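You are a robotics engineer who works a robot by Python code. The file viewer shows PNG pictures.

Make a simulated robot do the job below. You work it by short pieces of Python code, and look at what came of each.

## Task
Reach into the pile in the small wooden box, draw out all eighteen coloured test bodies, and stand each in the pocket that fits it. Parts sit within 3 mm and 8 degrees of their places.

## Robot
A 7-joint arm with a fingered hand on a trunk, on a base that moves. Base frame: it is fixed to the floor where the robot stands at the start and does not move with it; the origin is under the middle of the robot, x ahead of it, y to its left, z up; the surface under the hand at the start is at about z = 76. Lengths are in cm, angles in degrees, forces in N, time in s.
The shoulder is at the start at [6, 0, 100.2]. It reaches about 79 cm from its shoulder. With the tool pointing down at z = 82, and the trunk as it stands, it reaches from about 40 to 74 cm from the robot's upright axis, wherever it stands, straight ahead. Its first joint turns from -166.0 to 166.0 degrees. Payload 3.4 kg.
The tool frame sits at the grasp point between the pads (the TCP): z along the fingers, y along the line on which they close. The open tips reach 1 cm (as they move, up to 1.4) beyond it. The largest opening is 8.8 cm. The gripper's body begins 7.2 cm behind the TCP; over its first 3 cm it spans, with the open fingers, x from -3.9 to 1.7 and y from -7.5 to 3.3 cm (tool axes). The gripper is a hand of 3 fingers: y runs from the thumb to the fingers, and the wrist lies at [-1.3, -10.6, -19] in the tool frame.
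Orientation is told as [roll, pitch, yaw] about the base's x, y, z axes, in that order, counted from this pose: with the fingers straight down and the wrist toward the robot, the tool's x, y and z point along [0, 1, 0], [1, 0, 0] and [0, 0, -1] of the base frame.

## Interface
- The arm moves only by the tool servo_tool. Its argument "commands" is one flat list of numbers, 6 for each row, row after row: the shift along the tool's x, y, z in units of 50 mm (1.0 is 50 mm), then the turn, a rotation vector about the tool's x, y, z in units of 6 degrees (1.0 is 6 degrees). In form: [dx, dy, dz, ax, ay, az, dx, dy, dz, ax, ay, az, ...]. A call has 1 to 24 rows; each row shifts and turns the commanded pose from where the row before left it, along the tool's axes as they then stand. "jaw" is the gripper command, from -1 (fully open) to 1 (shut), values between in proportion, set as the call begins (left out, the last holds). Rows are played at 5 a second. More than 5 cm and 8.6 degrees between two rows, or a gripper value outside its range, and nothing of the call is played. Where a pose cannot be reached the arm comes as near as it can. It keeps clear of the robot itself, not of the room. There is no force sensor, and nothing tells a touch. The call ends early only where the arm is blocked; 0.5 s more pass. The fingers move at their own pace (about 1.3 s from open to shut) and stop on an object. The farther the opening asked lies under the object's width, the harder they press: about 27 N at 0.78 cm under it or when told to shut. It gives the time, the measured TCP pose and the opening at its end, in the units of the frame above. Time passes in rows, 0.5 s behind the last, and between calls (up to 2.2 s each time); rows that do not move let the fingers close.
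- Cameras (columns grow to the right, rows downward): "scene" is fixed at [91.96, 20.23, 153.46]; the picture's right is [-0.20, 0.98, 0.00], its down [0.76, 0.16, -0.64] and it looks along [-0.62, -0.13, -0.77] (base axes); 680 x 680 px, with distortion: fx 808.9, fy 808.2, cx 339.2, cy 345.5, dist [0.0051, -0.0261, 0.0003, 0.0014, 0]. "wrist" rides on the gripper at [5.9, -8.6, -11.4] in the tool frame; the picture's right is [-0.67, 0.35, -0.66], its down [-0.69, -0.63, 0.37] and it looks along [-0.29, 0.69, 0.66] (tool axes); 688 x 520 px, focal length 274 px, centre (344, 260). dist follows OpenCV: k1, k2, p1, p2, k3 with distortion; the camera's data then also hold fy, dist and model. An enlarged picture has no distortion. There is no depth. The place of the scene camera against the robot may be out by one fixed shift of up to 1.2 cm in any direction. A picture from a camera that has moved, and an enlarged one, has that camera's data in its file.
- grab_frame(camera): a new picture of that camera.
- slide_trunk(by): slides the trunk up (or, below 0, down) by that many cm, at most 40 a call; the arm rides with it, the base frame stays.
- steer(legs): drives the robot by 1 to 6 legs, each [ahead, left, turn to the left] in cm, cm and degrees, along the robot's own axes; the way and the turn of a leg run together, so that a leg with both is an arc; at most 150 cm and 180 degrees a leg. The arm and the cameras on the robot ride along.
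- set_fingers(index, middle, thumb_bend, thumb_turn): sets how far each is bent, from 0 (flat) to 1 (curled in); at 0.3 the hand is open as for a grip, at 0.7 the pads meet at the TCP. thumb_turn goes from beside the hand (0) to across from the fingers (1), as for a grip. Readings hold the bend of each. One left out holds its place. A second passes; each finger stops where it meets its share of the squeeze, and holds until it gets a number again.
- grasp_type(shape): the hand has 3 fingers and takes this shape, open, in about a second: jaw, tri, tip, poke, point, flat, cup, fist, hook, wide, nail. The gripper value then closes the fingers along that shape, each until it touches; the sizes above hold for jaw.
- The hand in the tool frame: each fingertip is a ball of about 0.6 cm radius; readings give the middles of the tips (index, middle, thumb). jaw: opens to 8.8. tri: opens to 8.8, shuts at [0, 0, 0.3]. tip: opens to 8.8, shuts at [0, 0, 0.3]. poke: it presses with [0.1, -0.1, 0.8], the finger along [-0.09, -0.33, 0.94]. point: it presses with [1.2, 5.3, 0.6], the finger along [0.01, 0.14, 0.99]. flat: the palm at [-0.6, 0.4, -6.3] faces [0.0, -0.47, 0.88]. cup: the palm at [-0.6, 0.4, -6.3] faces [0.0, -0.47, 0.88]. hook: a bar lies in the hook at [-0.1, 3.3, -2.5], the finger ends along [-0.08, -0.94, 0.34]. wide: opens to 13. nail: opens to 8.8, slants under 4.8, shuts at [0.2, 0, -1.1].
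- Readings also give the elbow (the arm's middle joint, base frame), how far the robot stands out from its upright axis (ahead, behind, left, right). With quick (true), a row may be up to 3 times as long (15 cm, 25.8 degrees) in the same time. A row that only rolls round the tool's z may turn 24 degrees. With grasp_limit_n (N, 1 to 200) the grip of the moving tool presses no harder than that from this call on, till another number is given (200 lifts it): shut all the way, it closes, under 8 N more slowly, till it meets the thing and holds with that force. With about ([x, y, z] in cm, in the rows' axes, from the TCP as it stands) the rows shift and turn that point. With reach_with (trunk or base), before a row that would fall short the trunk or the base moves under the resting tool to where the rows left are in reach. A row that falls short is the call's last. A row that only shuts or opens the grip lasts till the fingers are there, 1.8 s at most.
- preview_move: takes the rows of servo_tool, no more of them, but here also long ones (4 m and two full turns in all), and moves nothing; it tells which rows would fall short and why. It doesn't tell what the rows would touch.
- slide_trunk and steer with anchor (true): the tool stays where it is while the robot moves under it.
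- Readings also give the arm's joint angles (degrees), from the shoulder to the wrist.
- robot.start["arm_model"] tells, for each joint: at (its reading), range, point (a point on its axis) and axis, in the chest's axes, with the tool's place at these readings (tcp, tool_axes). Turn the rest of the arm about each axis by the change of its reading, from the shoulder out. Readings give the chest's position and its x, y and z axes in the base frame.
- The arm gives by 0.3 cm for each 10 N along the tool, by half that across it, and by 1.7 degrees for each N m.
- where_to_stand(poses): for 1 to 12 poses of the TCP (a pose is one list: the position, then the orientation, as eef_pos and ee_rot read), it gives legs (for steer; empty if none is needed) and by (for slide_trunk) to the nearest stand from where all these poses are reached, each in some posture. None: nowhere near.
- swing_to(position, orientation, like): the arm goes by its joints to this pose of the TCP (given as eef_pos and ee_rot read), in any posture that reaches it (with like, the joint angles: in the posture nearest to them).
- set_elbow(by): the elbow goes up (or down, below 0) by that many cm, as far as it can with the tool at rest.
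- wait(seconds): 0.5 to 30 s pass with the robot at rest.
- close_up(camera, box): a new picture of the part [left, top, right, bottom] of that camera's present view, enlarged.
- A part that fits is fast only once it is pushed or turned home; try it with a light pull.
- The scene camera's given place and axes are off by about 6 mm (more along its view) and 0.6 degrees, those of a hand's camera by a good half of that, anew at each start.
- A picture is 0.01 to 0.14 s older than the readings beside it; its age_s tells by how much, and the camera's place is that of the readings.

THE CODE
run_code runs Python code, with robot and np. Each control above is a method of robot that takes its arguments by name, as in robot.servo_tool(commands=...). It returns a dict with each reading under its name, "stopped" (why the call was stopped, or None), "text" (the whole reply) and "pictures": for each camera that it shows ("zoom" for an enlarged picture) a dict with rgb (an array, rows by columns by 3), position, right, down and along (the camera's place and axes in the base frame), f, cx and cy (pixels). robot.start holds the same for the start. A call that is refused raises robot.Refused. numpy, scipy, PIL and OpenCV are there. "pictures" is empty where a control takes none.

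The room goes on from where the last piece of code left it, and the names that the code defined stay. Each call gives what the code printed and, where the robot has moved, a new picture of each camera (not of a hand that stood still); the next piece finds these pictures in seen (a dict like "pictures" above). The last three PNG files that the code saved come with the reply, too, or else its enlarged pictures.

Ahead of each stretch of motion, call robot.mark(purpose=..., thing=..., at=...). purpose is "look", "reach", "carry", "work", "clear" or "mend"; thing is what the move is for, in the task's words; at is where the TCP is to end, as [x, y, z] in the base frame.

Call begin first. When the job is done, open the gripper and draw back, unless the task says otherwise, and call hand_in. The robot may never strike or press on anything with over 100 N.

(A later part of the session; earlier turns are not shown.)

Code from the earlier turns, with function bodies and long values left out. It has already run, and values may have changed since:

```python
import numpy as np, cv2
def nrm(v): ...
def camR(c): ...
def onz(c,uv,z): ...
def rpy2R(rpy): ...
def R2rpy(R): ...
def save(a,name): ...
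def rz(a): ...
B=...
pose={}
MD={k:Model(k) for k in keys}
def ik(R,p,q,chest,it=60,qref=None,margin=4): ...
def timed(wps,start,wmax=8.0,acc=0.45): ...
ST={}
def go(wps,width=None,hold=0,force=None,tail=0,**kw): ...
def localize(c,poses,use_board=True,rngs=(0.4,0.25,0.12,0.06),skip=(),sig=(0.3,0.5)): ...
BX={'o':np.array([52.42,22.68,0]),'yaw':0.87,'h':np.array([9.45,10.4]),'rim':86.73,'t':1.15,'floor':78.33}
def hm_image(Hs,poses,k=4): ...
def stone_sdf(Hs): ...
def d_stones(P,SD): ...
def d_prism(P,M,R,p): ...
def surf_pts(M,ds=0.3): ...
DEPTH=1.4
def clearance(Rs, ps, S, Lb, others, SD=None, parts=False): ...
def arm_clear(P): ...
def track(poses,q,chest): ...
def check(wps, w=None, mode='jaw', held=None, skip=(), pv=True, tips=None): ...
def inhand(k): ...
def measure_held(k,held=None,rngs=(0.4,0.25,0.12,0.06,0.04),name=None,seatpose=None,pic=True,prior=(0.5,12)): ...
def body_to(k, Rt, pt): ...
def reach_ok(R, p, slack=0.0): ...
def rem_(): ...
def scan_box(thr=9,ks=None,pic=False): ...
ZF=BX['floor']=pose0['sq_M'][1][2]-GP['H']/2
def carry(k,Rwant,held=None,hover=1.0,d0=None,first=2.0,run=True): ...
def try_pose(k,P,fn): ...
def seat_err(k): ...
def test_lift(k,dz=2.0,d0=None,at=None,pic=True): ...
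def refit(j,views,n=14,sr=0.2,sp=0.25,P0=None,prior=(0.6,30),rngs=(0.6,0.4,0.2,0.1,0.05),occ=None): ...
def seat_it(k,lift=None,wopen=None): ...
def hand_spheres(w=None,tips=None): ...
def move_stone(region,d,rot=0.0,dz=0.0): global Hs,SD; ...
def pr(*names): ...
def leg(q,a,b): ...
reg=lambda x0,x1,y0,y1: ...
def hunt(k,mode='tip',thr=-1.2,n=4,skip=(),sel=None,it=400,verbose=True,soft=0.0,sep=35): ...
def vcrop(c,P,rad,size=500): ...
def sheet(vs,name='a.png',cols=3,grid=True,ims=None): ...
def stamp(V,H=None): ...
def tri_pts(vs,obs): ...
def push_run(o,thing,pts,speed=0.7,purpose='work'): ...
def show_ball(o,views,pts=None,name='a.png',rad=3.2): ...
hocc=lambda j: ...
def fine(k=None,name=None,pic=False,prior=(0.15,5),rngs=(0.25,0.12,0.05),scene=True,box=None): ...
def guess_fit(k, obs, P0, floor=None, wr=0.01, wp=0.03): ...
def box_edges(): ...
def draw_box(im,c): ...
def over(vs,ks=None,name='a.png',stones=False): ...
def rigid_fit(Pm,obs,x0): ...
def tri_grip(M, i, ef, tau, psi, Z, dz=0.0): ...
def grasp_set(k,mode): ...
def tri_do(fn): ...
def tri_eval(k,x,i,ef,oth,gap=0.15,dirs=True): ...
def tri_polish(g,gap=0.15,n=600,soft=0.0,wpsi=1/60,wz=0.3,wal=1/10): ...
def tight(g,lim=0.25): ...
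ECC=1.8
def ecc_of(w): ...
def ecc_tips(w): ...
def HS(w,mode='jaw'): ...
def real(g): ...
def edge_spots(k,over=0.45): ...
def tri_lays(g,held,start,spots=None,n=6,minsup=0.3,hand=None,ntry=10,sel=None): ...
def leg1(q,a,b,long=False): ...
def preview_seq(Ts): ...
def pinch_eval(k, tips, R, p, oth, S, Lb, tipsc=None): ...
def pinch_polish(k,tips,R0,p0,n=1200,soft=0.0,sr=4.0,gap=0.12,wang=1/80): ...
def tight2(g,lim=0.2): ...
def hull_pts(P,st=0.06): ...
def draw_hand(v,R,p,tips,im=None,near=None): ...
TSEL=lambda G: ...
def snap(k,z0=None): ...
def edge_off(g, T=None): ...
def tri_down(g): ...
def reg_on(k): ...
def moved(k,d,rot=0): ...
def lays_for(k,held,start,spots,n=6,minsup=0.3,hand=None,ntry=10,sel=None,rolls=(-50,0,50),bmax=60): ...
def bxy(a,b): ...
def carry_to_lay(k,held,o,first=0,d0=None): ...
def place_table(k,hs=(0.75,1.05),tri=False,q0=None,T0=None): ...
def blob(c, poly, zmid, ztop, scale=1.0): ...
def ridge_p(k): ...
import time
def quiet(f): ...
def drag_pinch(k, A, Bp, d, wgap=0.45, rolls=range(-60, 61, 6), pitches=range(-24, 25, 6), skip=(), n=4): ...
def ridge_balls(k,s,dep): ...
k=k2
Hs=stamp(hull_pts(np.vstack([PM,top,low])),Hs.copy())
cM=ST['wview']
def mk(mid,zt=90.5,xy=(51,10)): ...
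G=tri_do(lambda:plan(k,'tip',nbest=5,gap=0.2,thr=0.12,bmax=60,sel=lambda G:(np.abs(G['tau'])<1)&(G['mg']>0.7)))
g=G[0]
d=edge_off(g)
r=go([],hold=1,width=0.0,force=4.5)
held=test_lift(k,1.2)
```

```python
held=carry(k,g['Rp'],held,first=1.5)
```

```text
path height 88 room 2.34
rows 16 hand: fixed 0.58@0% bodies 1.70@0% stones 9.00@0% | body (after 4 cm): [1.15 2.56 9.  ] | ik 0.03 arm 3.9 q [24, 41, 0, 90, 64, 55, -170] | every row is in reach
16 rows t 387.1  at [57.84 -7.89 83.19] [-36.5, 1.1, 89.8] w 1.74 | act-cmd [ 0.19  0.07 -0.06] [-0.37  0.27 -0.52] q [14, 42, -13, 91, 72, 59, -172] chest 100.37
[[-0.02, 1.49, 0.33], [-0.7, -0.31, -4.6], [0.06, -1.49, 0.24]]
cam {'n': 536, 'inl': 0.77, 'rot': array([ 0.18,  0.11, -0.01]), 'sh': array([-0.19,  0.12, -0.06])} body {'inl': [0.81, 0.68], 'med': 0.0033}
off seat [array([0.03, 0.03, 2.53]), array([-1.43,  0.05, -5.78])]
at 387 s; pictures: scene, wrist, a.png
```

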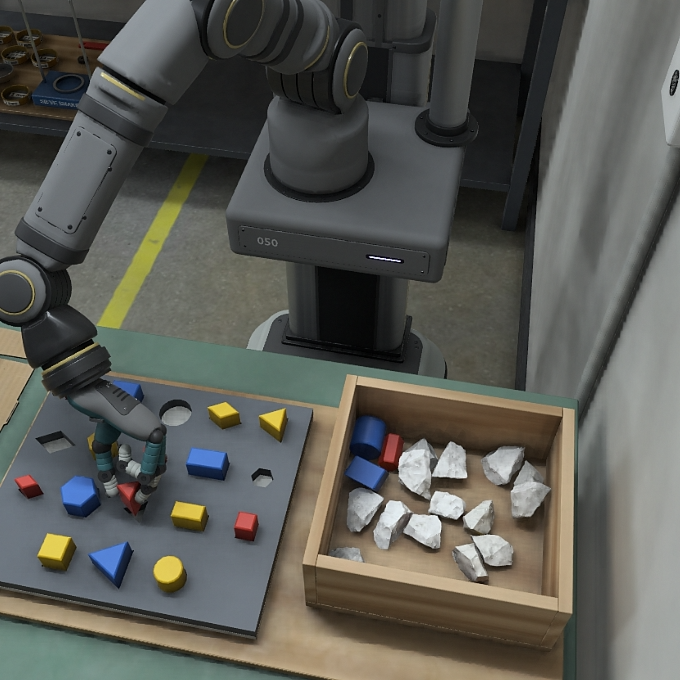

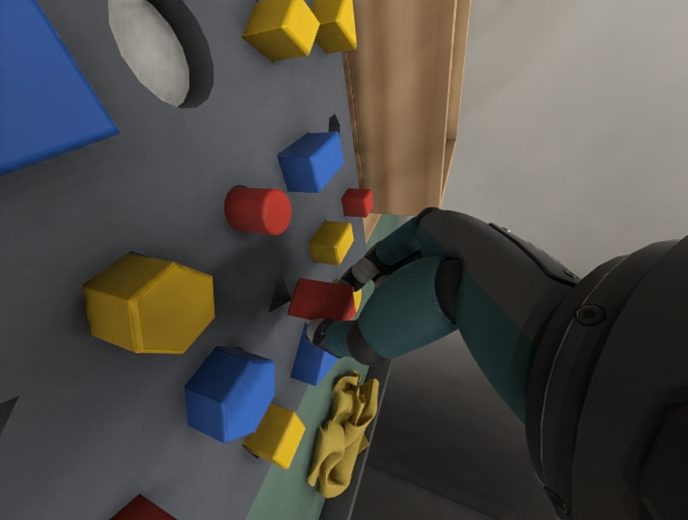

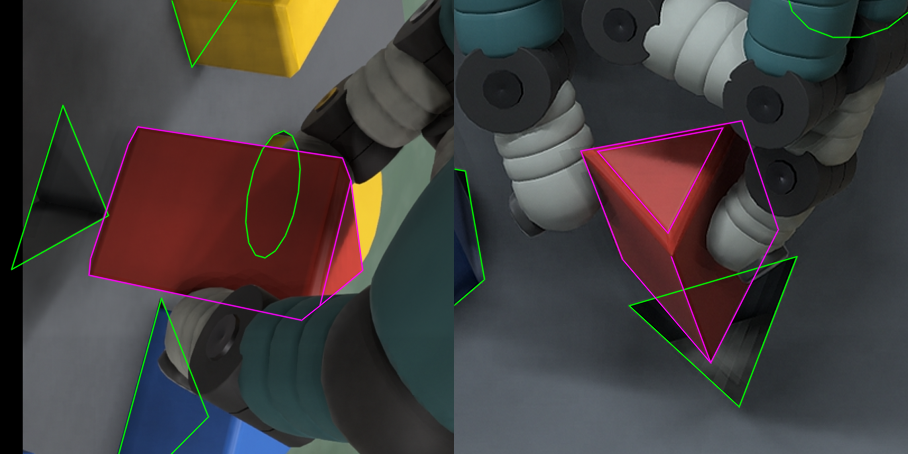

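```python
pr('insert')
Rs,ps,e,w=seat_err(k); T1=body_to(k,Rs,ps+[0,0,DEPTH+0.3]); T2=body_to(k,Rs,ps+[0,0,0.1])
check([(*T1,1.0,0.1),(*T2,0.8,0)],skip=(k,))
```

```text
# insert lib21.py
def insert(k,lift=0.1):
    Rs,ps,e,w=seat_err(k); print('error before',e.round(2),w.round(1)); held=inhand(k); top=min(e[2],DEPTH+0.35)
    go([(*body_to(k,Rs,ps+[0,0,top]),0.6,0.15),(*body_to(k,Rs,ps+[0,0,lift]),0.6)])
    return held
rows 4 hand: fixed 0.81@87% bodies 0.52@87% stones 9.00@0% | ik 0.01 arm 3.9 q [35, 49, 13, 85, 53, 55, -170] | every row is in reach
at 387 s; pictures: scene, wrist
```

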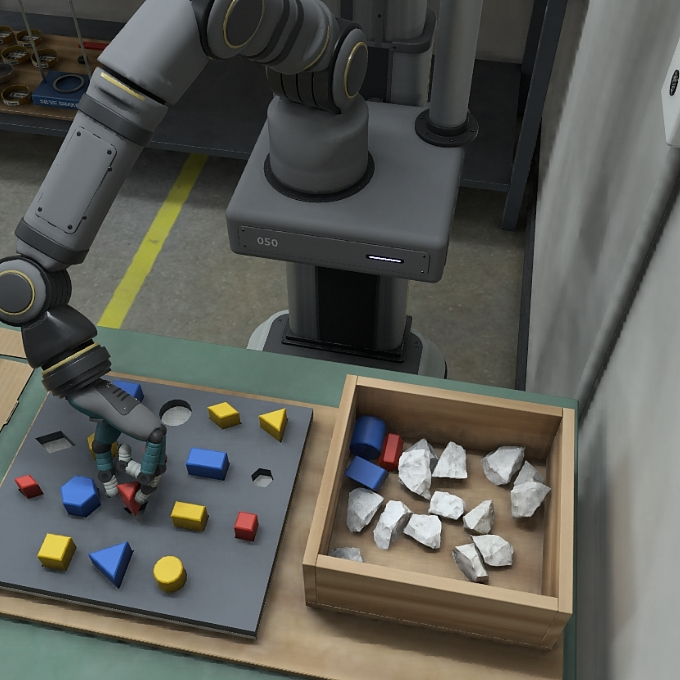

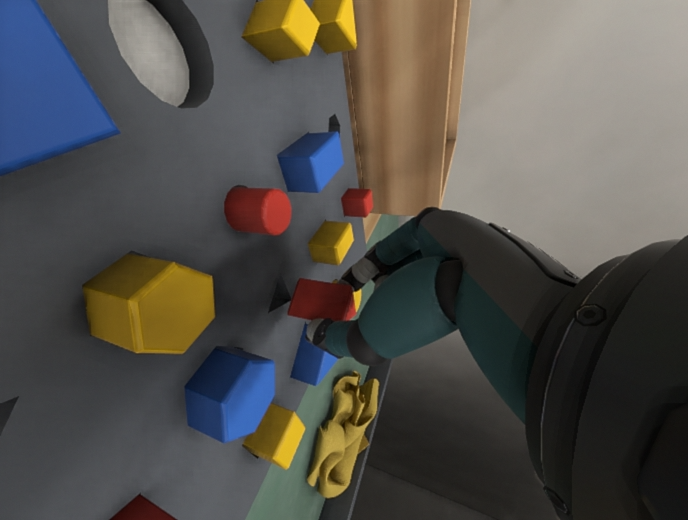

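```python
held=inhand(k); go([(*body_to(k,Rs,ps+[0,0,DEPTH+0.45]),0.5,0)]); measure_held(k,held); e=seat_err(k); print(e[2].round(2),e[3].round(1))
if np.abs(e[3]).max()<3 and np.abs(e[2][:2]).max()<0.35: seat_it(k)
```

```text
3 rows t 388.9  at [57.82 -7.9  82.38] [-36.8, -0.2, 95.8] w 1.79 | act-cmd [ 0.16  0.1  -0.18] [-0.3   0.04 -0.5 ] q [22, 46, -4, 86, 65, 62, -173] chest 100.38
cam {'n': 604, 'inl': 0.75, 'rot': array([ 0.06,  0.18, -0.02]), 'sh': array([-0.21,  0.07, -0.01])} body {'inl': [0.83, 0.69], 'med': 0.0046}
[-0.01 -0.01  1.77] [-0.4 -0.4  1. ]
lift 0.1 room 0.13
error before [-0.01 -0.01  1.77] [-0.4 -0.4  1. ]
4 rows t 390.2  at [57.78 -7.76 80.66] [-36.7, -0.8, 95.1] w 1.81 | act-cmd [ 0.11  0.23 -0.22] [-0.28 -0.2   0.02] q [26, 48, 2, 85, 62, 58, -173] chest 100.36
cam {'n': 530, 'inl': 0.78, 'rot': array([ 0.12,  0.02, -0.02]), 'sh': array([-0.16,  0.03,  0.07])} body {'inl': [0.47, 0.39], 'med': 0.0036}
left [0.02 0.1  0.14] [ 0.2 -1.7 -0.8]
IN 15
at 390 s; pictures: scene, wrist, a.png
```

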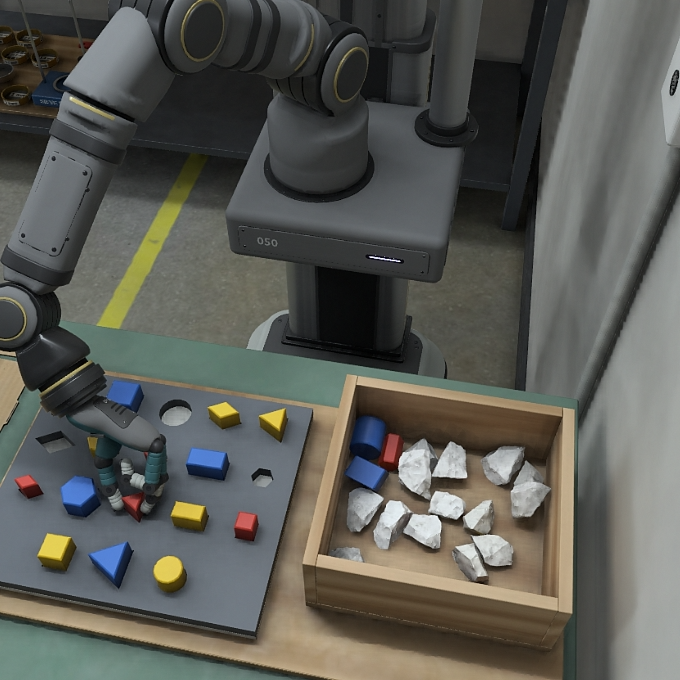

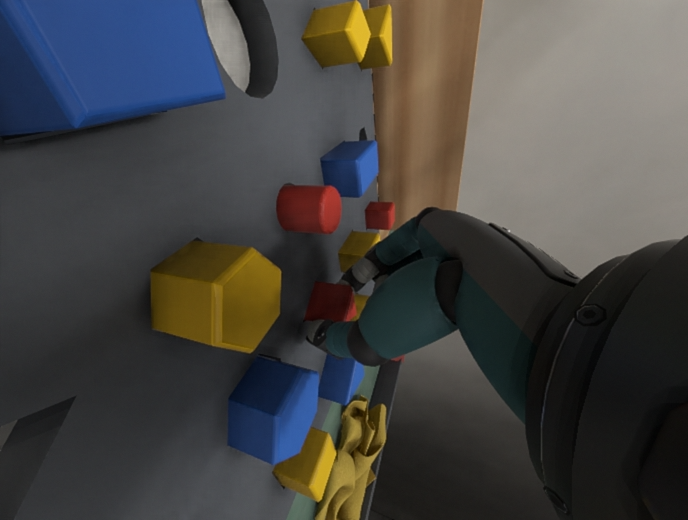

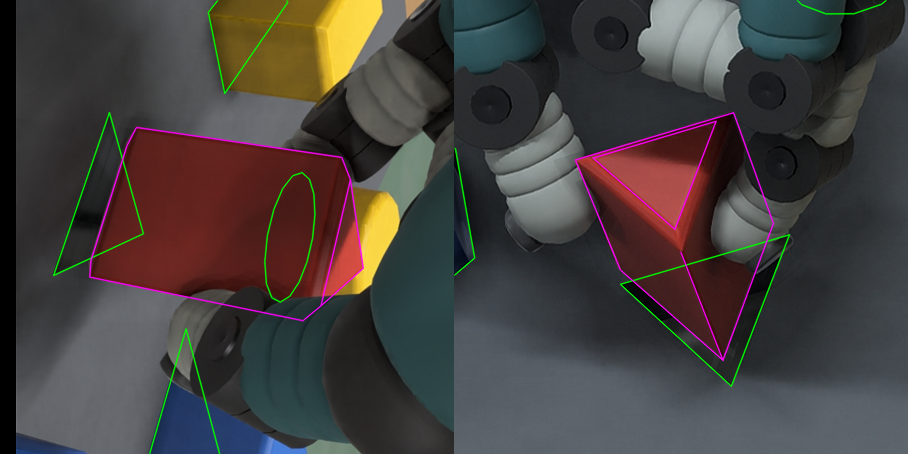

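```python
cs=scan_box()
for j in rem_(): refit(j,[cs],sr=0.03,sp=0.12,n=8,floor=ZF); 
for j in ('rh_L','hex_S'): snap(j,ZF)
ctr=np.array([50.5,16.5,79.3]); vs=[vcrop(cM,ctr,6,750),vcrop(cs,ctr,6,750)]
over(vs,stones=True,name='b.png'); sheet(vs,'c.png',2)
for j in rem_(): print(j,pose[j][1].round(2),pose[j][0][:,2].round(2))
```

```text
moved: [('rh_L', 0.09), ('cyl_L', 0.05), ('hex_S', 0.05)]
rh_L [48.77 14.7  79.5 ] moved [-0.14  0.03  0.01] 2 {'inl': [0.75], 'med': 0.0053} lowest 0.0
cyl_L [44.71 14.05 80.03] moved [-0.12  0.    0.05] 2 {'inl': [0.76], 'med': 0.0044} lowest 0.0
hex_S [45.54 16.74 79.28] moved [-0.13  0.01  0.02] 1 {'inl': [0.54], 'med': 0.0059} lowest -0.0
snap [ 0.    0.   -0.04] 1.4
snap [ 0.    0.   -0.03] 1.1
rh_L [48.77 14.7  79.46] [0.32 0.95 0.  ]
cyl_L [44.71 14.05 80.03] [ 1.   -0.01  0.03]
hex_S [45.54 16.74 79.26] [ 1.   -0.02  0.  ]
at 390 s; pictures: b.png, c.png
```

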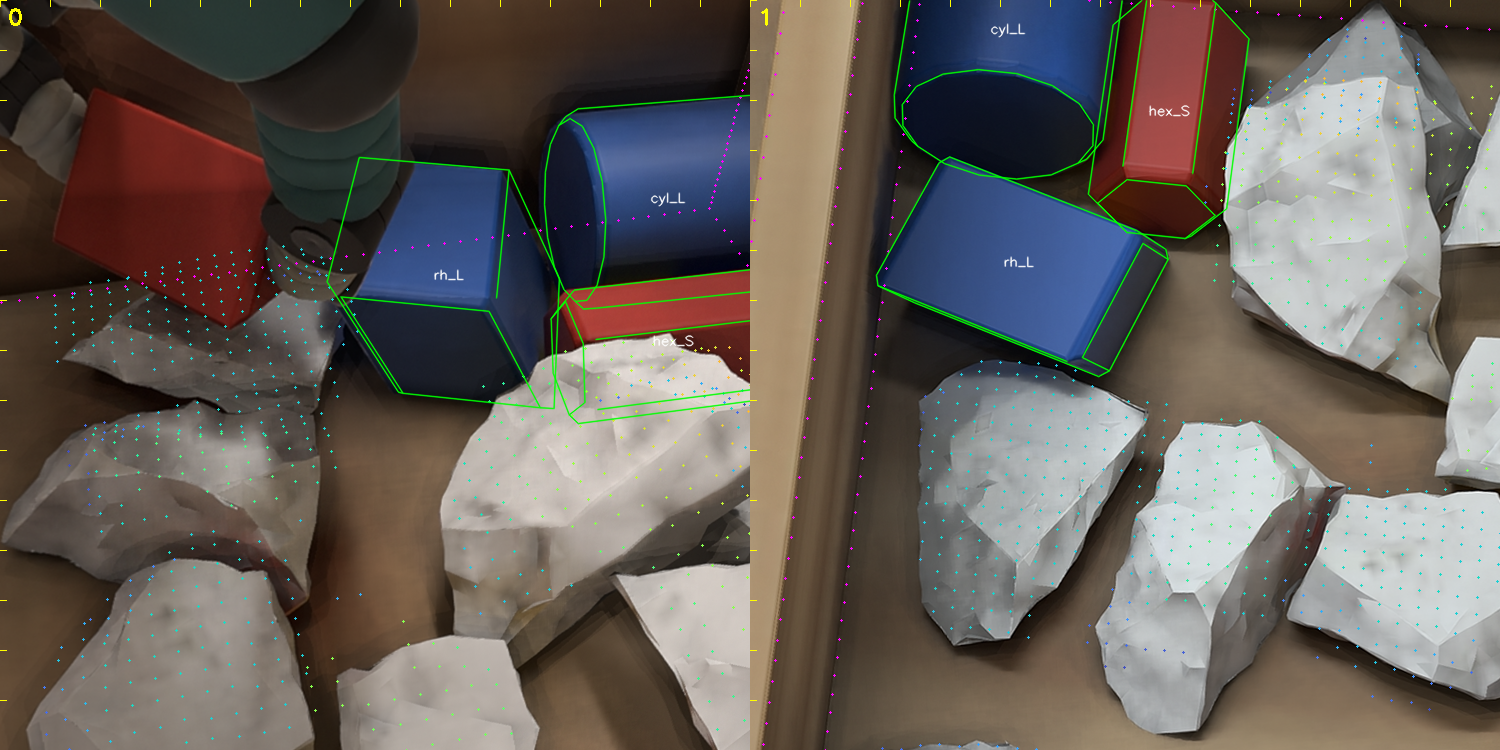

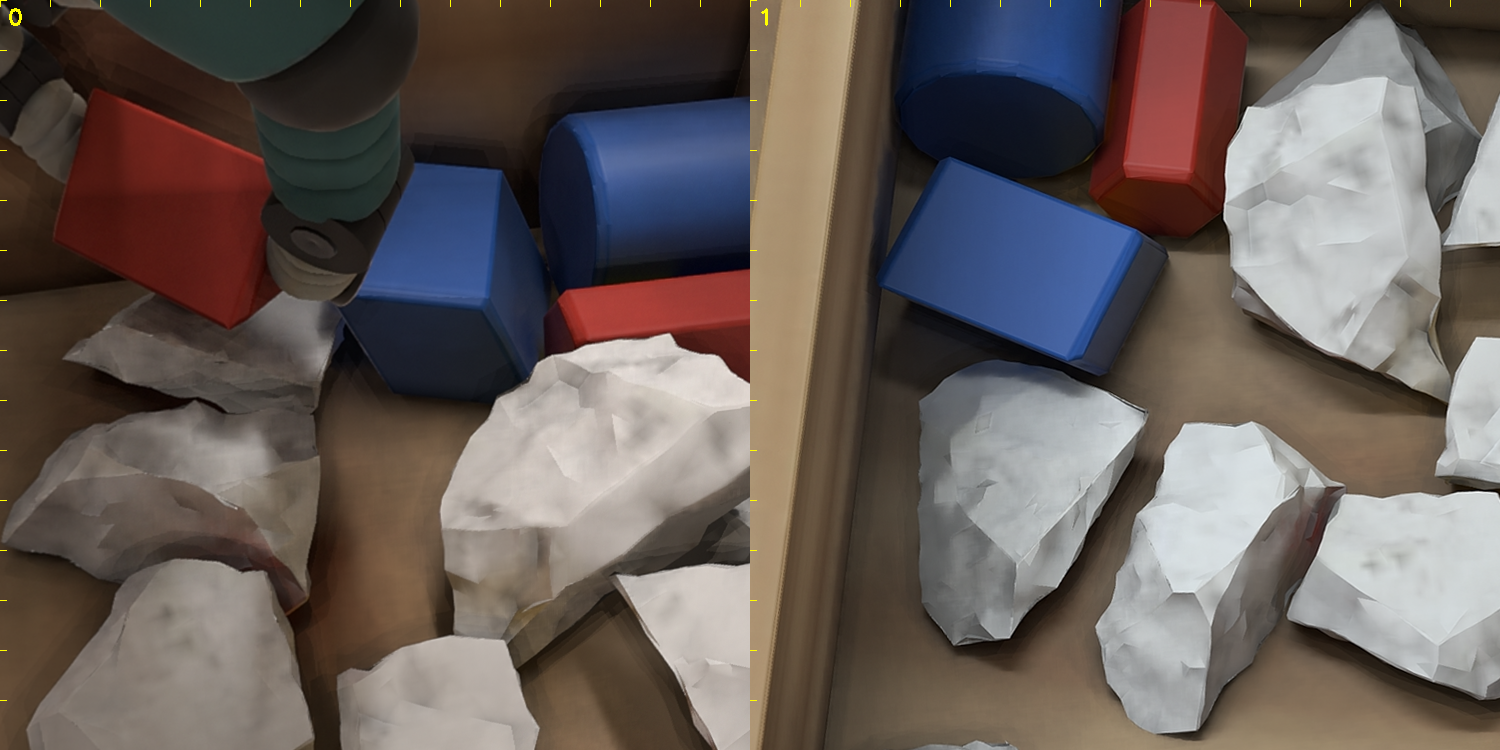

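```python
cM2,x,info=localize(cM,{j:pose[j] for j in rem_()},use_board=False,rngs=(0.3,0.2,0.1,0.05),sig=(0.2,0.3)); print(info)
def to2(u):
    v=vs[0]; return u
vs2=[dict(vs[0]),vs[1]]
Q=camR(cM2)@camR(cM).T
for a in ('right','down','along'): vs2[0][a]=Q@vs[0][a]
vs2[0]['position']=cM2['position']
pairs={'M far tip':((64,359),(260,638)),'M near corner':((315,412),(396,413)),'M top':((160,345),(268,560)),
'L far':((2,542),(448,730)),'L corner +y':((303,606),(592,487)),'L near top':((319,457),(503,423)),'L near -y':((314,414),(433,424)),'L peak':((168,478),(448,590)),
'A tip':((513,665),(694,400)),'A low':((442,527),(592,352)),'rh top':((358,295),(322,360))}
TP={}
for n,(a,b) in pairs.items():
    TP[n],e=tri_pts(vs2,{0:a,1:b}); print(n,TP[n].round(2),e)
```

```text
{'n': 182, 'board': 0, 'inl': 0.91, 'med': 0.0061, 'rot': array([-0.41,  0.34,  0.04]), 'sh': array([-0.08,  0.09, -0.03])}
M far tip [55.3  15.18 79.19] [0.0, 0.0]
M near corner [51.3  16.98 79.24] [0.17, 0.17]
M top [53.8  15.11 79.1 ] [0.08, 0.08]
L far [56.29 18.23 78.58] [0.0, 0.0]
L corner +y [52.02 20.18 78.82] [0.1, 0.1]
L near top [51.58 18.65 80.01] [0.01, 0.01]
L near -y [51.5  17.53 79.66] [0.0, 0.0]
L peak [53.9  17.92 78.96] [0.16, 0.16]
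A tip [49.57 21.52 78.18] [0.26, 0.26]
A low [50.07 19.96 79.79] [0.05, 0.05]
rh top [50.61 15.64 80.11] [0.15, 0.15]
at 390 s; pictures: none, as the robot has not moved
```

```python
pM=[(170,402),(200,375),(235,360),(290,366),(345,385),(398,412),(365,500),(335,585),(290,615),(260,638),(207,645),(172,600)]
PM=np.array([onz(vs[1],np.array(u,float),79.3) for u in pM]); print(PM.round(1)[:,:2].tolist())
top=PM.mean(0)+(PM-PM.mean(0))*0.8; top[:,2]=79.8; low=PM.copy(); low[:,2]=ZF
Hs=np.where(reg(50.0,56.3,12,16.55)|reg(50.0,51.3,16,17.6),ZF,Hs).astype(np.float32)
Hs=stamp(hull_pts(np.vstack([PM,top,low])),Hs.copy()); SD=stone_sdf(Hs)
save(hm_image(Hs,{j:pose[j] for j in rem_()}),'a.png')
k2='rh_L'; O=hunt(k2,n=5,it=500)
ax=pose[k2][0][:,2]*np.sign(pose[k2][0][1,2]); lat=np.cross(ax,[0,0,1.])
for a,b,rot in [(0.8,0,0),(1.2,0,0),(1.5,0,0),(1.2,0.4,0),(1.6,0.4,0),(1.2,0.4,10),(2.0,0.4,10)]:
    P2=moved(k2,(ax*a+lat*b)[:2],rot); Pk=surf_pts(MD[k2],0.3)@P2[0].T+P2[1]
    O=quiet(lambda:try_pose(k2,P2,lambda:hunt(k2,n=3,it=300)))
    print((a,b,rot),'body-stones %.2f'%d_stones(Pk,SD).min())
    for e in O[:2]: print('    pc %.2f'%e['pc'],e['parts'].round(2),'al %.0f mg %.2f beta %.0f'%(e['al'],e['mg'],e['beta']),R2rpy(e['R']).round(),e['p'].round(1))
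```

```text
[[51.3, 13.3], [50.8, 13.7], [50.5, 14.2], [50.5, 15.1], [50.7, 16.0], [51.1, 16.9], [52.8, 16.6], [54.3, 16.3], [54.9, 15.6], [55.4, 15.2], [55.6, 14.4], [54.8, 13.8]]
rh_L pc 2.00 [ 0.5  -0.1  -0.52] al 14 mg 0.22 beta 60 [-33.  15. -17.] [49.1 14.3 80.4]
rh_L pc 18.12 [-0.64 -0.32  0.15] al 13 mg 0.22 beta 999 [-28.   0.  62.] [48.9 15.4 80.5]
rh_L pc 22.20 [-1.13  0.78  0.29] al 3 mg 0.53 beta 999 [  -8.   -0. -111.] [48.8 14.6 80.2]
(0.8, 0, 0) body-stones 0.05
    pc 1.59 [ 0.54  0.13 -0.65] al 13 mg 0.21 beta 70 [-24.  16. -21.] [49.3 14.9 80.4]
    pc 3.39 [ 0.08 -0.26 -0.07] al 14 mg 0.21 beta 999 [-25.   5.  63.] [49.1 16.  80.2]
(1.2, 0, 0) body-stones -0.33
    pc -0.61 [0.13 0.26 0.06] al 9 mg 0.29 beta 999 [-20.   4.  66.] [49.4 16.2 80.2]
    pc 0.45 [0.1  0.26 0.13] al 11 mg 0.21 beta 999 [  19.   -5. -117.] [49.3 16.4 80.3]
(1.5, 0, 0) body-stones -0.61
    pc -2.39 [0.27 0.32 0.15] al 7 mg 0.31 beta 999 [-18.   0.  66.] [49.4 16.4 80.4]
    pc -1.70 [0.26 0.23 0.14] al 11 mg 0.23 beta 999 [  22.   -4. -117.] [49.3 16.5 80.4]
(1.2, 0.4, 0) body-stones -0.19
    pc -0.74 [0.1  0.23 0.03] al 9 mg 0.29 beta 999 [-22.   4.  66.] [49.4 16.1 80.2]
    pc 1.14 [ 0.4   0.32 -0.63] al 14 mg 0.20 beta 80 [-29.  16. -21.] [49.5 14.5 80.4]
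(1.6, 0.4, 0) body-stones -0.57
    pc -2.27 [0.23 0.26 0.16] al 5 mg 0.22 beta 999 [-28.   1.  68.] [49.5 16.2 80.4]
    pc -1.89 [0.29 0.3  0.11] al 9 mg 0.25 beta 999 [  22.   -5. -115.] [49.5 16.6 80.3]
(1.2, 0.4, 10) body-stones -0.12
    pc 0.96 [ 0.41  0.26 -0.65] al 11 mg 0.21 beta -80 [ 8. 17. -9.] [50.2 17.  80.4]
    pc 1.24 [ 0.58  0.26 -0.68] al 12 mg 0.20 beta 45 [-37.  17.  -7.] [50.2 17.2 80.4]
(2.0, 0.4, 10) body-stones -0.75
    pc -2.62 [0.3  0.99 0.21] al 6 mg 0.21 beta 999 [-28.  -1.  77.] [50.  16.7 80.5]
    pc -2.00 [0.27 0.31 0.2 ] al 14 mg 0.28 beta 999 [  25.   -2. -110.] [49.8 16.8 80.4]
at 390 s; pictures: a.png
```

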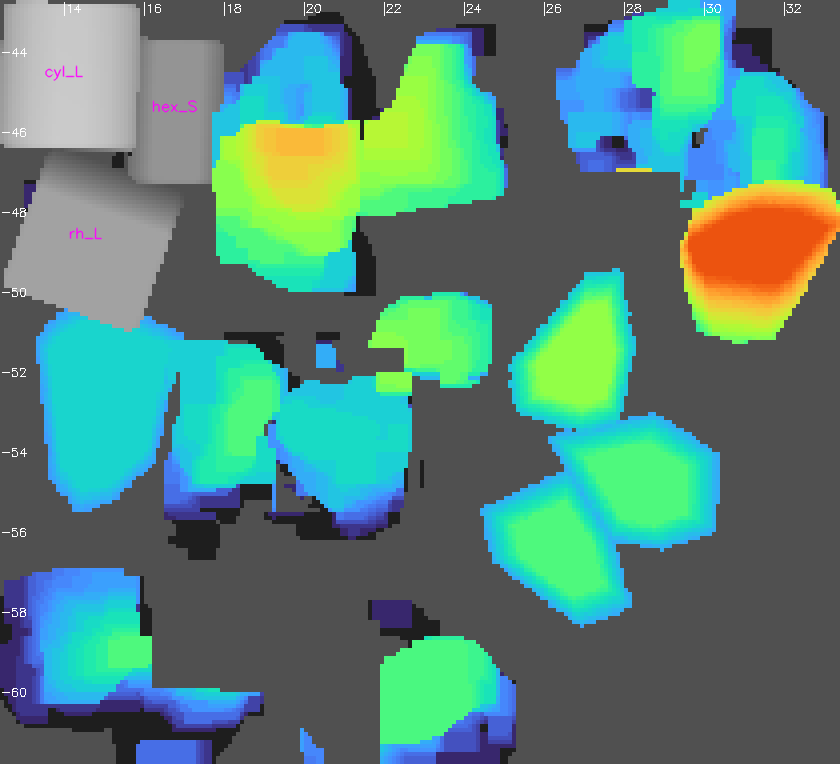

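```python
Hs_keep=Hs.copy(); rM=stamp(hull_pts(np.vstack([PM,top,low])))>ZF+0.05
move_stone(rM,(1.6,-0.2))
for b in (0,0.3,0.6):
    P2=moved(k2,(lat*b)[:2]); 
    O=quiet(lambda:try_pose(k2,P2,lambda:hunt(k2,n=4,it=400,sep=15,sel=lambda G:np.abs(G['beta'])<=60)))
    print(b)
    for e in O[:4]:
        print('    pc %.2f'%e['pc'],e['parts'].round(2),'al %.0f mg %.2f beta %.0f'%(e['al'],e['mg'],e['beta']),R2rpy(e['R']).round(),e['p'].round(1))
    if b==0: O0=O
pr('places')
Hs_M=Hs.copy(); Hs=Hs_keep.copy(); SD=stone_sdf(Hs)
```

```text
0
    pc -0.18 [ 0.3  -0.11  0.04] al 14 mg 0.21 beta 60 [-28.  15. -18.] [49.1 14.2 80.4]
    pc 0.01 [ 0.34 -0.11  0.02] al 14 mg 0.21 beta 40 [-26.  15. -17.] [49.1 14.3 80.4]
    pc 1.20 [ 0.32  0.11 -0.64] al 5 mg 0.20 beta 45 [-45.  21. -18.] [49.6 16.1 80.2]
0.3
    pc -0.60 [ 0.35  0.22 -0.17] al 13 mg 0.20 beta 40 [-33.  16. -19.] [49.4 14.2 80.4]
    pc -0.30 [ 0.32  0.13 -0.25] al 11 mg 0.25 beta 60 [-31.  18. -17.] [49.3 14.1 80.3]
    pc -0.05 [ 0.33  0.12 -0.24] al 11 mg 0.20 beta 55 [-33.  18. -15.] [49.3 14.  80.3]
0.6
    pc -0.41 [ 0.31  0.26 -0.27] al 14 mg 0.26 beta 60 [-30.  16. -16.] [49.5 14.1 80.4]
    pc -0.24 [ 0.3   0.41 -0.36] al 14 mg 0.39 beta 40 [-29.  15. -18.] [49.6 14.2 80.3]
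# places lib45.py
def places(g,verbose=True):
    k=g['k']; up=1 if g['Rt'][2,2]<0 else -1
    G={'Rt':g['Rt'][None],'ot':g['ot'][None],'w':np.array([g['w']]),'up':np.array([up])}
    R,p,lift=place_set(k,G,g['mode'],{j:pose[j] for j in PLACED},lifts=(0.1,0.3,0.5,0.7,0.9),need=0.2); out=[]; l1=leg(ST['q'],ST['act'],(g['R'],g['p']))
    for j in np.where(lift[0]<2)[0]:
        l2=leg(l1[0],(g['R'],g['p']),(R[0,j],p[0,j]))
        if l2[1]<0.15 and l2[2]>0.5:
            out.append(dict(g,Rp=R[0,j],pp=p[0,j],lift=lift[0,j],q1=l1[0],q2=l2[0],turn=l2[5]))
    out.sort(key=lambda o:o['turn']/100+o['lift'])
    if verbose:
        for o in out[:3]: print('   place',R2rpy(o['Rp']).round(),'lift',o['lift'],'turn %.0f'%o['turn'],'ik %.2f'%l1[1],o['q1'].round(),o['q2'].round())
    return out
at 390 s; pictures: none, as the robot has not moved
```

```python
pr('pinch_polish','HS','tip_tips')
for a,b,rot in [(0.7,0.2,0),(0.9,0.2,0),(1.1,0.3,0),(1.1,0.5,-6),(1.5,0.6,-8),(1.5,0.7,0),(1.8,0.8,0)]:
    P2=moved(k2,(ax*a+lat*b)[:2],rot); Pk=surf_pts(MD[k2],0.3)@P2[0].T+P2[1]; ds=d_stones(Pk,SD); isA=Pk[:,0]<49.7
    print((a,b,rot),'A %.2f M/L %.2f'%(ds[isA].min(),ds[~isA].min()))
    for mode in ('ecc','tip'):
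        O=quiet(lambda:try_pose(k2,P2,lambda:hunt(k2,mode,n=2,it=300,sel=lambda G:G['beta']>900)))
        for e in O[:1]: print('    ',mode,'pc %.2f'%e['pc'],e['parts'].round(2),'al %.0f mg %.2f beta %.0f'%(e['al'],e['mg'],e['beta']),R2rpy(e['R']).round(),e['p'].round(1))
```

```text
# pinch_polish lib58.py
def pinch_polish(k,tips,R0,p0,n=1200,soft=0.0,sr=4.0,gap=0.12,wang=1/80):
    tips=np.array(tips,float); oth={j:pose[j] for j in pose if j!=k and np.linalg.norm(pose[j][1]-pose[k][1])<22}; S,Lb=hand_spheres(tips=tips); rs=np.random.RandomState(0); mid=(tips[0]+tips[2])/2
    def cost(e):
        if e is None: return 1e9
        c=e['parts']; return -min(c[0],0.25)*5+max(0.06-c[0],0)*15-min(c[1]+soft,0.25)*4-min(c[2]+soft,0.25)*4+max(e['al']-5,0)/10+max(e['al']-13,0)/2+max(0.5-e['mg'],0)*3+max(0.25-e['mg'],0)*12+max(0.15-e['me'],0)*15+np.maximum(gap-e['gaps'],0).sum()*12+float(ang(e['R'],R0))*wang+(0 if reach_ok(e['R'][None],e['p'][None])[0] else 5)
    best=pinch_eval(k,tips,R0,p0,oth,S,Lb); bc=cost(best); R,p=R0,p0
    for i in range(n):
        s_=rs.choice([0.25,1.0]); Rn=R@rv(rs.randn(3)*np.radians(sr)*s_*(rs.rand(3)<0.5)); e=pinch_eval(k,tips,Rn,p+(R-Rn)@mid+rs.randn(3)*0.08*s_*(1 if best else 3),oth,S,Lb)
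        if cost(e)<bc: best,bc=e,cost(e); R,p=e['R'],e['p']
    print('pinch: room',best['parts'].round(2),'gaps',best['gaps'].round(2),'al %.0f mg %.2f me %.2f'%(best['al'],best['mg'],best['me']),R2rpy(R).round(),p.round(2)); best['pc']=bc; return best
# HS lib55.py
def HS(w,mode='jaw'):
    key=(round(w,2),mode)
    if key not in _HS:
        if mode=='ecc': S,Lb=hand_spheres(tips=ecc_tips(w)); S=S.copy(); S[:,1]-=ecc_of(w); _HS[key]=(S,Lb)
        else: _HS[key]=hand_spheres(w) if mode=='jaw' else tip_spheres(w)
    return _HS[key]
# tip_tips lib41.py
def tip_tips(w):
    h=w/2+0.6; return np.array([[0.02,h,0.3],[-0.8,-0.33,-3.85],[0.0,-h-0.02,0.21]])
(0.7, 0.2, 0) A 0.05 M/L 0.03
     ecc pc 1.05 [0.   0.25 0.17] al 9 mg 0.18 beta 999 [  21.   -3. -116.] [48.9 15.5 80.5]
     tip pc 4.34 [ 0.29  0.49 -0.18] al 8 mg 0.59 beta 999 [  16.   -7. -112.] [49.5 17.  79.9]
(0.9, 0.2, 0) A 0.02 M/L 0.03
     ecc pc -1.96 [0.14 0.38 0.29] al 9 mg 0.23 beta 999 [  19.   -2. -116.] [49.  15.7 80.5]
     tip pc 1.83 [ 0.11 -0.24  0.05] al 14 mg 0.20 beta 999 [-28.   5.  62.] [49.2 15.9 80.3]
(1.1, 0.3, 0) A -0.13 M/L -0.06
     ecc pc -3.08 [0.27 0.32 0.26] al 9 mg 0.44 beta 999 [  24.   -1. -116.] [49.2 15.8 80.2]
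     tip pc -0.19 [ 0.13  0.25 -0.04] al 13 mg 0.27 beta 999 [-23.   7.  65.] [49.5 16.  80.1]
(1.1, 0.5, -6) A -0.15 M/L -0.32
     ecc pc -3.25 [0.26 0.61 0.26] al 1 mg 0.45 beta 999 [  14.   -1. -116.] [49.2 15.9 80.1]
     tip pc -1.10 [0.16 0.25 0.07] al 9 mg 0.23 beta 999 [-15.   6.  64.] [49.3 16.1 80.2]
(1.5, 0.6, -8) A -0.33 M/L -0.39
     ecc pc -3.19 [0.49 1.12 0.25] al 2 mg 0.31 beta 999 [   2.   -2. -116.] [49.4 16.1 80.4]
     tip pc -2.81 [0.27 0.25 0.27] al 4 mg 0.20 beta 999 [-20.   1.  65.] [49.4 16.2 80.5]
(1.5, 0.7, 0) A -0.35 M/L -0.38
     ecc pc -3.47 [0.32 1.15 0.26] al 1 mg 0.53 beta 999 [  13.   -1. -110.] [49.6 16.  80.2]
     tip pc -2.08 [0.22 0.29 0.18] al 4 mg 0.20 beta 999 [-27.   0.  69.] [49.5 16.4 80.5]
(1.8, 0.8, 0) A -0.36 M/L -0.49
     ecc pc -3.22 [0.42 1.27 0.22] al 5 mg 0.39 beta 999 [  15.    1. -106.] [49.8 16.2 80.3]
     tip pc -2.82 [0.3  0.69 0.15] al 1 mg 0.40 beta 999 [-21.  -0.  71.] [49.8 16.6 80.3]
at 390 s; pictures: none, as the robot has not moved
```

```python
Rb,pb=pose[k2]; V=np.c_[MD[k2].P,np.zeros(4)]@Rb.T; sv=V@lat; print(np.c_[sv,V[:,2]].round(2))
iA=np.argmax(V[:,2]-0.1*sv); iB=np.argmax(sv); nA=nrm(np.cross(V[iA]-V[np.argmin(sv)],ax)); nA*=np.sign(nA[2]); print(nA)
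def rh_balls(s,dep=0.3,aB=-10):
    dn=nrm(V[np.argmin(sv)]-V[iA]); A=pb+ax*s+V[iA]+dn*dep+nA*0.6
    Bp=pb+ax*s+V[iB]-lat*0.08+[0,0,-0.05]+0.6*(lat*np.cos(np.radians(aB))+np.array([0,0,np.sin(np.radians(aB))])); return A,Bp
dR=ax*1.15+lat*0.3
for s in (-0.8,-0.4,0,0.4,0.8):
    print(s); D=drag_pinch(k2,*rh_balls(s),dR,wgap=0.35,pitches=range(-12,13,4),n=2)
```

```text
[[ 0.74 -1.18]
 [-1.9  -1.18]
 [-0.74  1.18]
 [ 1.9   1.18]]
[-0.85  0.29  0.44]
-0.8
[-48.  10. -19.] [49.08 13.94 80.73] [ 0.03 -0.22 -0.23] own 0.78 w 2.62 sc -0.42
[-42.   6. -19.] [49.06 13.92 80.75] [-0.02 -0.3  -0.11] own 0.76 w 2.62 sc -0.43
-0.4
[-42.   6. -19.] [49.19 14.3  80.75] [ 0.12 -0.11 -0.11] own 0.76 w 2.62 sc -0.24
[-36.   6. -19.] [49.18 14.28 80.77] [ 0.46 -0.11 -0.13] own 0.79 w 2.62 sc -0.25
0
[-18.   2. -19.] [49.28 14.59 80.81] [ 0.45 -0.08 -0.04] own 0.81 w 2.62 sc -0.12
[-24.   2. -19.] [49.28 14.62 80.8 ] [ 0.75 -0.08 -0.02] own 0.80 w 2.62 sc -0.13
0.4
[-36.   2. -19.] [49.43 15.04 80.77] [0.03 0.02 0.03] own 0.75 w 2.62 sc -0.05
[-12.  -2. -19.] [49.38 14.95 80.81] [0.6  0.02 0.11] own 0.78 w 2.62 sc -0.06
0.8
[-24.   2. -19.] [49.54 15.37 80.8 ] [ 1.48 -0.1  -0.02] own 0.80 w 2.62 sc -0.15
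[-30.   2. -19.] [49.55 15.4  80.79] [ 0.8 -0.1  0. ] own 0.77 w 2.62 sc -0.16
at 390 s; pictures: none, as the robot has not moved
```

```python
pr('hand_spheres','ecc_tips','ecc_of','d_fixed','plan_push','push_to','push_run')
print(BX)
```

```text
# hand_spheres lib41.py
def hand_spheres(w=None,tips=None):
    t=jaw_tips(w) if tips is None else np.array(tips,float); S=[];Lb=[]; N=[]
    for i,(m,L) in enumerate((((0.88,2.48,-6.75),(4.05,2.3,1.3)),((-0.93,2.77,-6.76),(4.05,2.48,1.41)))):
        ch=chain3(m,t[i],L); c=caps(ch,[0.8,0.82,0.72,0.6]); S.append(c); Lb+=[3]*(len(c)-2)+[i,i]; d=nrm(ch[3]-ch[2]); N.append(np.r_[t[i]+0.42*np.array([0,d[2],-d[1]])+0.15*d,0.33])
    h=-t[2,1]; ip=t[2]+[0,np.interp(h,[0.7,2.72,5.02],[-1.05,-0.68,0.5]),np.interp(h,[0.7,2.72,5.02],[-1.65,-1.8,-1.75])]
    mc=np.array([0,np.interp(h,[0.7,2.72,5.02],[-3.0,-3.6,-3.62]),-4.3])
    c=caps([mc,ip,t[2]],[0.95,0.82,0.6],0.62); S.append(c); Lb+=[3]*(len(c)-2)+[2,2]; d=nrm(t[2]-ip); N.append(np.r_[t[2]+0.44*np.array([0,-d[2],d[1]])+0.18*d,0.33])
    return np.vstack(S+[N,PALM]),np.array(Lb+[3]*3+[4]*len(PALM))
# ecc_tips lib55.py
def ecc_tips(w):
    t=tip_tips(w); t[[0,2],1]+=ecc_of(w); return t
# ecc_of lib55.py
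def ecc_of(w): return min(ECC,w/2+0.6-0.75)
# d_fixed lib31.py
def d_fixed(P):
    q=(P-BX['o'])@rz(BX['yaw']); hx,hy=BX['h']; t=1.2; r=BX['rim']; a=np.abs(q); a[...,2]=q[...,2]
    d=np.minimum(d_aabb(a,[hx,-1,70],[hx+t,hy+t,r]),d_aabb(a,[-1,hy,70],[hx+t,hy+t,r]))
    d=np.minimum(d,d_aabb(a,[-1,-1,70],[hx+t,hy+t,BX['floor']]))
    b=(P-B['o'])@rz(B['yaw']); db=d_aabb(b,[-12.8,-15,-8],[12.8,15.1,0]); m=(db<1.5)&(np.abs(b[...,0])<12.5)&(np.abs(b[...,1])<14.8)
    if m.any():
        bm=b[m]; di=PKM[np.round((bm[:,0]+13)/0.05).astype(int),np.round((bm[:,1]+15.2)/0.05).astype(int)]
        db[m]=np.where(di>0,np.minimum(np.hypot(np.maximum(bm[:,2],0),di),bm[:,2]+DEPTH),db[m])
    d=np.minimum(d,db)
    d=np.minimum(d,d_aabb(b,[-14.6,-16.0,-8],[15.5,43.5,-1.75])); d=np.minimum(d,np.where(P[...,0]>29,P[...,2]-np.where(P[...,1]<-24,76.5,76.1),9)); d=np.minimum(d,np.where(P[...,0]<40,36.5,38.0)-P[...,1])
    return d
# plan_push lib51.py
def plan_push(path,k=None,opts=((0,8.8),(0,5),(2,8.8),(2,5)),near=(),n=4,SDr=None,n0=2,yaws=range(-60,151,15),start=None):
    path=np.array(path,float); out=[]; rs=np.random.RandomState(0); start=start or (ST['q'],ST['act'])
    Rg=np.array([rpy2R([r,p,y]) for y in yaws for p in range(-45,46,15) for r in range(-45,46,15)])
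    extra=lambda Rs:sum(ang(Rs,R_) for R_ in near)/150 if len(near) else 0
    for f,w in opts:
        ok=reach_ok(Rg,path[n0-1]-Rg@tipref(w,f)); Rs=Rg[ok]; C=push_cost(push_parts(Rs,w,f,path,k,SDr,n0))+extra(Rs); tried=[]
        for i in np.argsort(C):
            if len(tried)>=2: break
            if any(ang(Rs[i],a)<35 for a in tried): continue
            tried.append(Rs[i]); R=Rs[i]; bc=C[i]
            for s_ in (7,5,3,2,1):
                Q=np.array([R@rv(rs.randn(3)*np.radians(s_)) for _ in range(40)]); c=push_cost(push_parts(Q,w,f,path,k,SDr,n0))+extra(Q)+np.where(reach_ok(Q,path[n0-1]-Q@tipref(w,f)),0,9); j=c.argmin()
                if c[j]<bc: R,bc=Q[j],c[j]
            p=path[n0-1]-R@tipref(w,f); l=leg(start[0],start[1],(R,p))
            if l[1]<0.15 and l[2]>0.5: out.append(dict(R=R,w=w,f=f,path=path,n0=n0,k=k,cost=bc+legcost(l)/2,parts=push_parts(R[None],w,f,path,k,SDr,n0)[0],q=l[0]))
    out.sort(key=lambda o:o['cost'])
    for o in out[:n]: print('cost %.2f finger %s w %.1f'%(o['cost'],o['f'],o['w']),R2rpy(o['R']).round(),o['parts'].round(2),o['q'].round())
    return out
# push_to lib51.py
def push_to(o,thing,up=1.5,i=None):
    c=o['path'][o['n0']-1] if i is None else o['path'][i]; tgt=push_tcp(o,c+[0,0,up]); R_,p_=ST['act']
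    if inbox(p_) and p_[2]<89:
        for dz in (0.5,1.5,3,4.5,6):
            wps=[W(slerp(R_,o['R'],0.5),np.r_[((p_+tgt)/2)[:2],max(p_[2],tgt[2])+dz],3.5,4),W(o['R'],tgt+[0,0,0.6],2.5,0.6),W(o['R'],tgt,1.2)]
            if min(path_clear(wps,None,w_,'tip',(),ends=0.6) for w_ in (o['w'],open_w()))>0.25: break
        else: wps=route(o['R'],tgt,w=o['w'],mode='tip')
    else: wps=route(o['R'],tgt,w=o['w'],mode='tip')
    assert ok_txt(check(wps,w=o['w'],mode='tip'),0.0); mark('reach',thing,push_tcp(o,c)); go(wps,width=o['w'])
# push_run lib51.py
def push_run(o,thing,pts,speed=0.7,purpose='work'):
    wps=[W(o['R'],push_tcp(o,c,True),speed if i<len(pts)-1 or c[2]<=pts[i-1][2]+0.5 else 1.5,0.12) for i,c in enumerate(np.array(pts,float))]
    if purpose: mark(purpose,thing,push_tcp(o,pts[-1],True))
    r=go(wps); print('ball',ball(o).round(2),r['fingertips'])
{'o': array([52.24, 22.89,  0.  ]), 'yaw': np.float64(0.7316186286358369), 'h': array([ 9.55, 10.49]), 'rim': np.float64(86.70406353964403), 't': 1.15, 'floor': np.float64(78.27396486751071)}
at 390 s; pictures: none, as the robot has not moved
```

```python
print(ECC, ecc_tips(3.6).round(2), ecc_tips(4.1).round(2))
ywall=lambda x: (BX['o']+rz(BX['yaw'])@[x-BX['o'][0],-BX['h'][1],0])[1]
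top_e=lambda s: pb-ax*1.805+lat*s+[0,0,1.18]
for s in (-0.74,-0.4,0,1.9): e_=top_e(s); print(s,e_.round(2),'gap %.2f'%(e_[1]-ywall(e_[0])))
oth={j:pose[j] for j in rem_() if j!=k2}; res=[]
for yi,zi in ((4.45,0.25),(4.9,0.2),(5.6,-0.05)):
    tips=np.array([[0.02,yi,zi],[-0.8,-0.33,-3.85],[0,-0.78,0.25]]); S,Lb=hand_spheres(tips=tips); far=np.linalg.norm(S[:,:3]-tips[0],axis=1)>0.9
    for ya in range(-150,-59,10):
        for ro in range(-30,46,8):
            for pi_ in range(-8,41,4):
                R=rpy2R([ro,pi_,ya]); rel=(S[:,:3]-tips[0])@R.T; low=rel[:,2]+81.2<BX['rim']+0.6*S[:,3]
                need=np.max((S[:,3]-rel[:,1])[low])   # ball middle's least distance from the wall
                if need>0.85: continue
                e_=top_e(-0.45); c0=np.array([e_[0]-0.1,ywall(e_[0])+need,0]); off=-(c0-e_)@ax+0.05; c0[2]=e_[2]+np.sqrt(max(0.36-max(off,0)**2,0))-0.03
                path=np.array([c0,c0+[0,0.05,-0.3]+ax*0.0,c0+ax*1.0+[0,0,-0.5]])-R@tips[0]
                cl=clearance(np.array([R]*3),path,S,Lb,oth,SD,parts=True).min(0); own=(d_prism(S[far,:3]@R.T+path[0],MD[k2],Rb,pb)-S[far,3]).min()
                res.append(dict(yi=yi,rpy=(ro,pi_,ya),R=R,p=path[0],need=need,off=off,cl=cl,own=own,tips=tips))
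good=[r_ for r_ in res if r_['cl'][0]>-0.08 and r_['cl'][1:].min()>0.1 and r_['own']>0.05]; good.sort(key=lambda r_:-r_['off']); print(len(res),len(good))
ok=reach_ok(np.array([r_['R'] for r_ in good]),np.array([r_['p'] for r_ in good])) if good else []
for yi in (4.45,4.9,5.6):
    for r_ in [r_ for r_,a in zip(good,ok) if a and r_['yi']==yi][:5]: print(yi,r_['rpy'],'need %.2f off %.2f'%(r_['need'],r_['off']),r_['cl'].round(2),'own %.2f'%r_['own'])
```

```text
1.8 [[ 0.02  4.05  0.3 ]
 [-0.8  -0.33 -3.85]
 [ 0.   -0.77  0.21]] [[ 0.02  4.45  0.3 ]
 [-0.8  -0.33 -3.85]
 [ 0.   -0.87  0.21]]
-0.74 [47.48 13.23 80.64] gap 0.89
-0.4 [47.8  13.12 80.64] gap 0.77
0 [48.18 12.99 80.64] gap 0.64
1.9 [49.98 12.37 80.64] gap 0.00
1103 154
4.45 (26, 0, -140) need 0.64 off 0.23 [0.01 0.11 0.2 ] own 0.32
4.45 (18, -8, -120) need 0.71 off 0.16 [0.   0.34 0.2 ] own 0.76
4.45 (26, -4, -120) need 0.71 off 0.16 [-0.04  0.15  0.18] own 0.82
4.45 (18, 8, -150) need 0.73 off 0.14 [0.01 0.1  0.94] own 1.01
4.45 (26, 0, -120) need 0.76 off 0.12 [0.01 0.12 0.36] own 0.96
4.9 (26, 8, -150) need 0.60 off 0.26 [0.   0.11 0.92] own 0.97
4.9 (26, 4, -140) need 0.63 off 0.23 [0.01 0.15 0.34] own 0.87
4.9 (18, 8, -150) need 0.65 off 0.22 [0.01 0.23 0.9 ] own 1.03
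4.9 (18, 4, -140) need 0.66 off 0.21 [0.01 0.29 0.31] own 0.89
4.9 (26, 4, -130) need 0.67 off 0.20 [0.01 0.14 0.14] own 1.01
5.6 (18, 8, -150) need 0.60 off 0.26 [0.   0.35 0.73] own 1.02
5.6 (26, 8, -150) need 0.60 off 0.26 [0.   0.24 0.78] own 0.98
5.6 (26, 12, -150) need 0.60 off 0.26 [0.   0.17 1.19] own 0.97
5.6 (26, 16, -150) need 0.60 off 0.26 [0.   0.11 1.56] own 0.97
5.6 (18, 8, -140) need 0.61 off 0.26 [0.01 0.33 0.23] own 1.03
at 390 s; pictures: none, as the robot has not moved
```

```python
Rh=rpy2R([20,6,-143]); tipsH=np.array([[0.02,4.9,0.2],[-0.8,-0.33,-3.85],[0,-0.78,0.25]]); ph=np.array([47.7,12.98,81.2])-Rh@tipsH[0]
l1=leg(ST['q'],ST['act'],(Rh,ph)); print(l1[0].round(),np.round(l1[1:],2))
P2=moved(k2,(ax*1.15+lat*0.15)[:2]); O=try_pose(k2,P2,lambda:hunt(k2,'ecc',n=3,it=500,sel=lambda G:G['beta']>900)); e=O[0]
pe=e['p']-e['R']@[0,ecc_of(e['wo']),0]
l2=leg(l1[0],(Rh,ph),(e['R'],pe)); print(l2[0].round(),np.round(l2[1:],2))
h2=(k2,e['R'].T@P2[0],e['R'].T@(P2[1]-pe))
sp=[(tuple(bxy(a,b)[:2]),B['yaw']+yw) for a,b in [(-10.8,0),(-10.8,1),(-11,-1),(-9.5,0),(-10.8,-13),(-3,-12.5),(-3,-13.3),(-2,11.5),(-3,12),(9.5,-12.5),(9.5,12.5),(-6,-13),(0,-13)] for yw in (0,90)]
t0=time.time(); L=lays_for(k2,h2,(l2[0],(e['R'],pe)),sp,hand=hand_spheres(tips=ecc_tips(4.3))); print(time.time()-t0)
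```

```text
[ -15.   69.   37.   48.  -49.  105. -167.] [  0.36   3.89   2.   111.38 126.98  66.05]
rh_L pc -3.31 [0.3  0.37 0.25] al 8 mg 0.48 beta 999 [  25.   -1. -115.] [49.2 15.8 80.2]
[  -4.   78.   66.   69.  -89.  113. -170.] [  1.6    2.23   2.    42.98  28.69 113.  ]
4.936405420303345
at 390 s; pictures: none, as the robot has not moved
```

```python
m=leg1(ST['q'],ST['act'],(Rh,ph),True); print(m[0].round(),np.round(m[1:],2))
for q0 in ([-66,80,-81,104,42,69,58],[-40,60,-30,60,20,90,110],[-20,60,0,60,-20,100,130]):
    q_,ep,er,Pj=ik(Rh,ph,np.array(q0,float),ST['chest'],it=100); print(q_.round(),round(ep,2),round(er,2),round(arm_clear(Pj),1))
    q2_,ep,er,Pj=ik(e['R'],pe,q_,ST['chest'],it=100); print('   ',q2_.round(),round(ep,2),round(er,2),round(arm_clear(Pj),1))
print('wrist',(ph+Rh@[-1.3,-10.6,-19]).round(1),(pe+e['R']@[-1.3,-10.6,-19]).round(1))
```

```text
[-31.  64.  -2.  48. 162. -98.   2.] [  0.98   3.89   2.   220.11 233.02   4.19]
[-55.  88. -87.  47.  56. 108. 155.] 0.0 0.01 4.0
    [-75.  95. -90.  68.  50.  91. 131.] 0.0 0.0 1.6
[-49.  73. -51.  47.  22.  99. 166.] 0.0 0.01 3.9
    [-65.  69. -50.  68.   7.  80. 152.] 0.0 0.0 2.1
[-47.  71. -44.  47.  16.  98. 168.] 0.01 0.04 3.9
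    [-62.  65. -42.  68.  -1.  79. 156.] 0.0 0.0 2.1
wrist [ 53.8  27.4 100.3] [46.3 31.3 96.6]
at 390 s; pictures: none, as the robot has not moved
```

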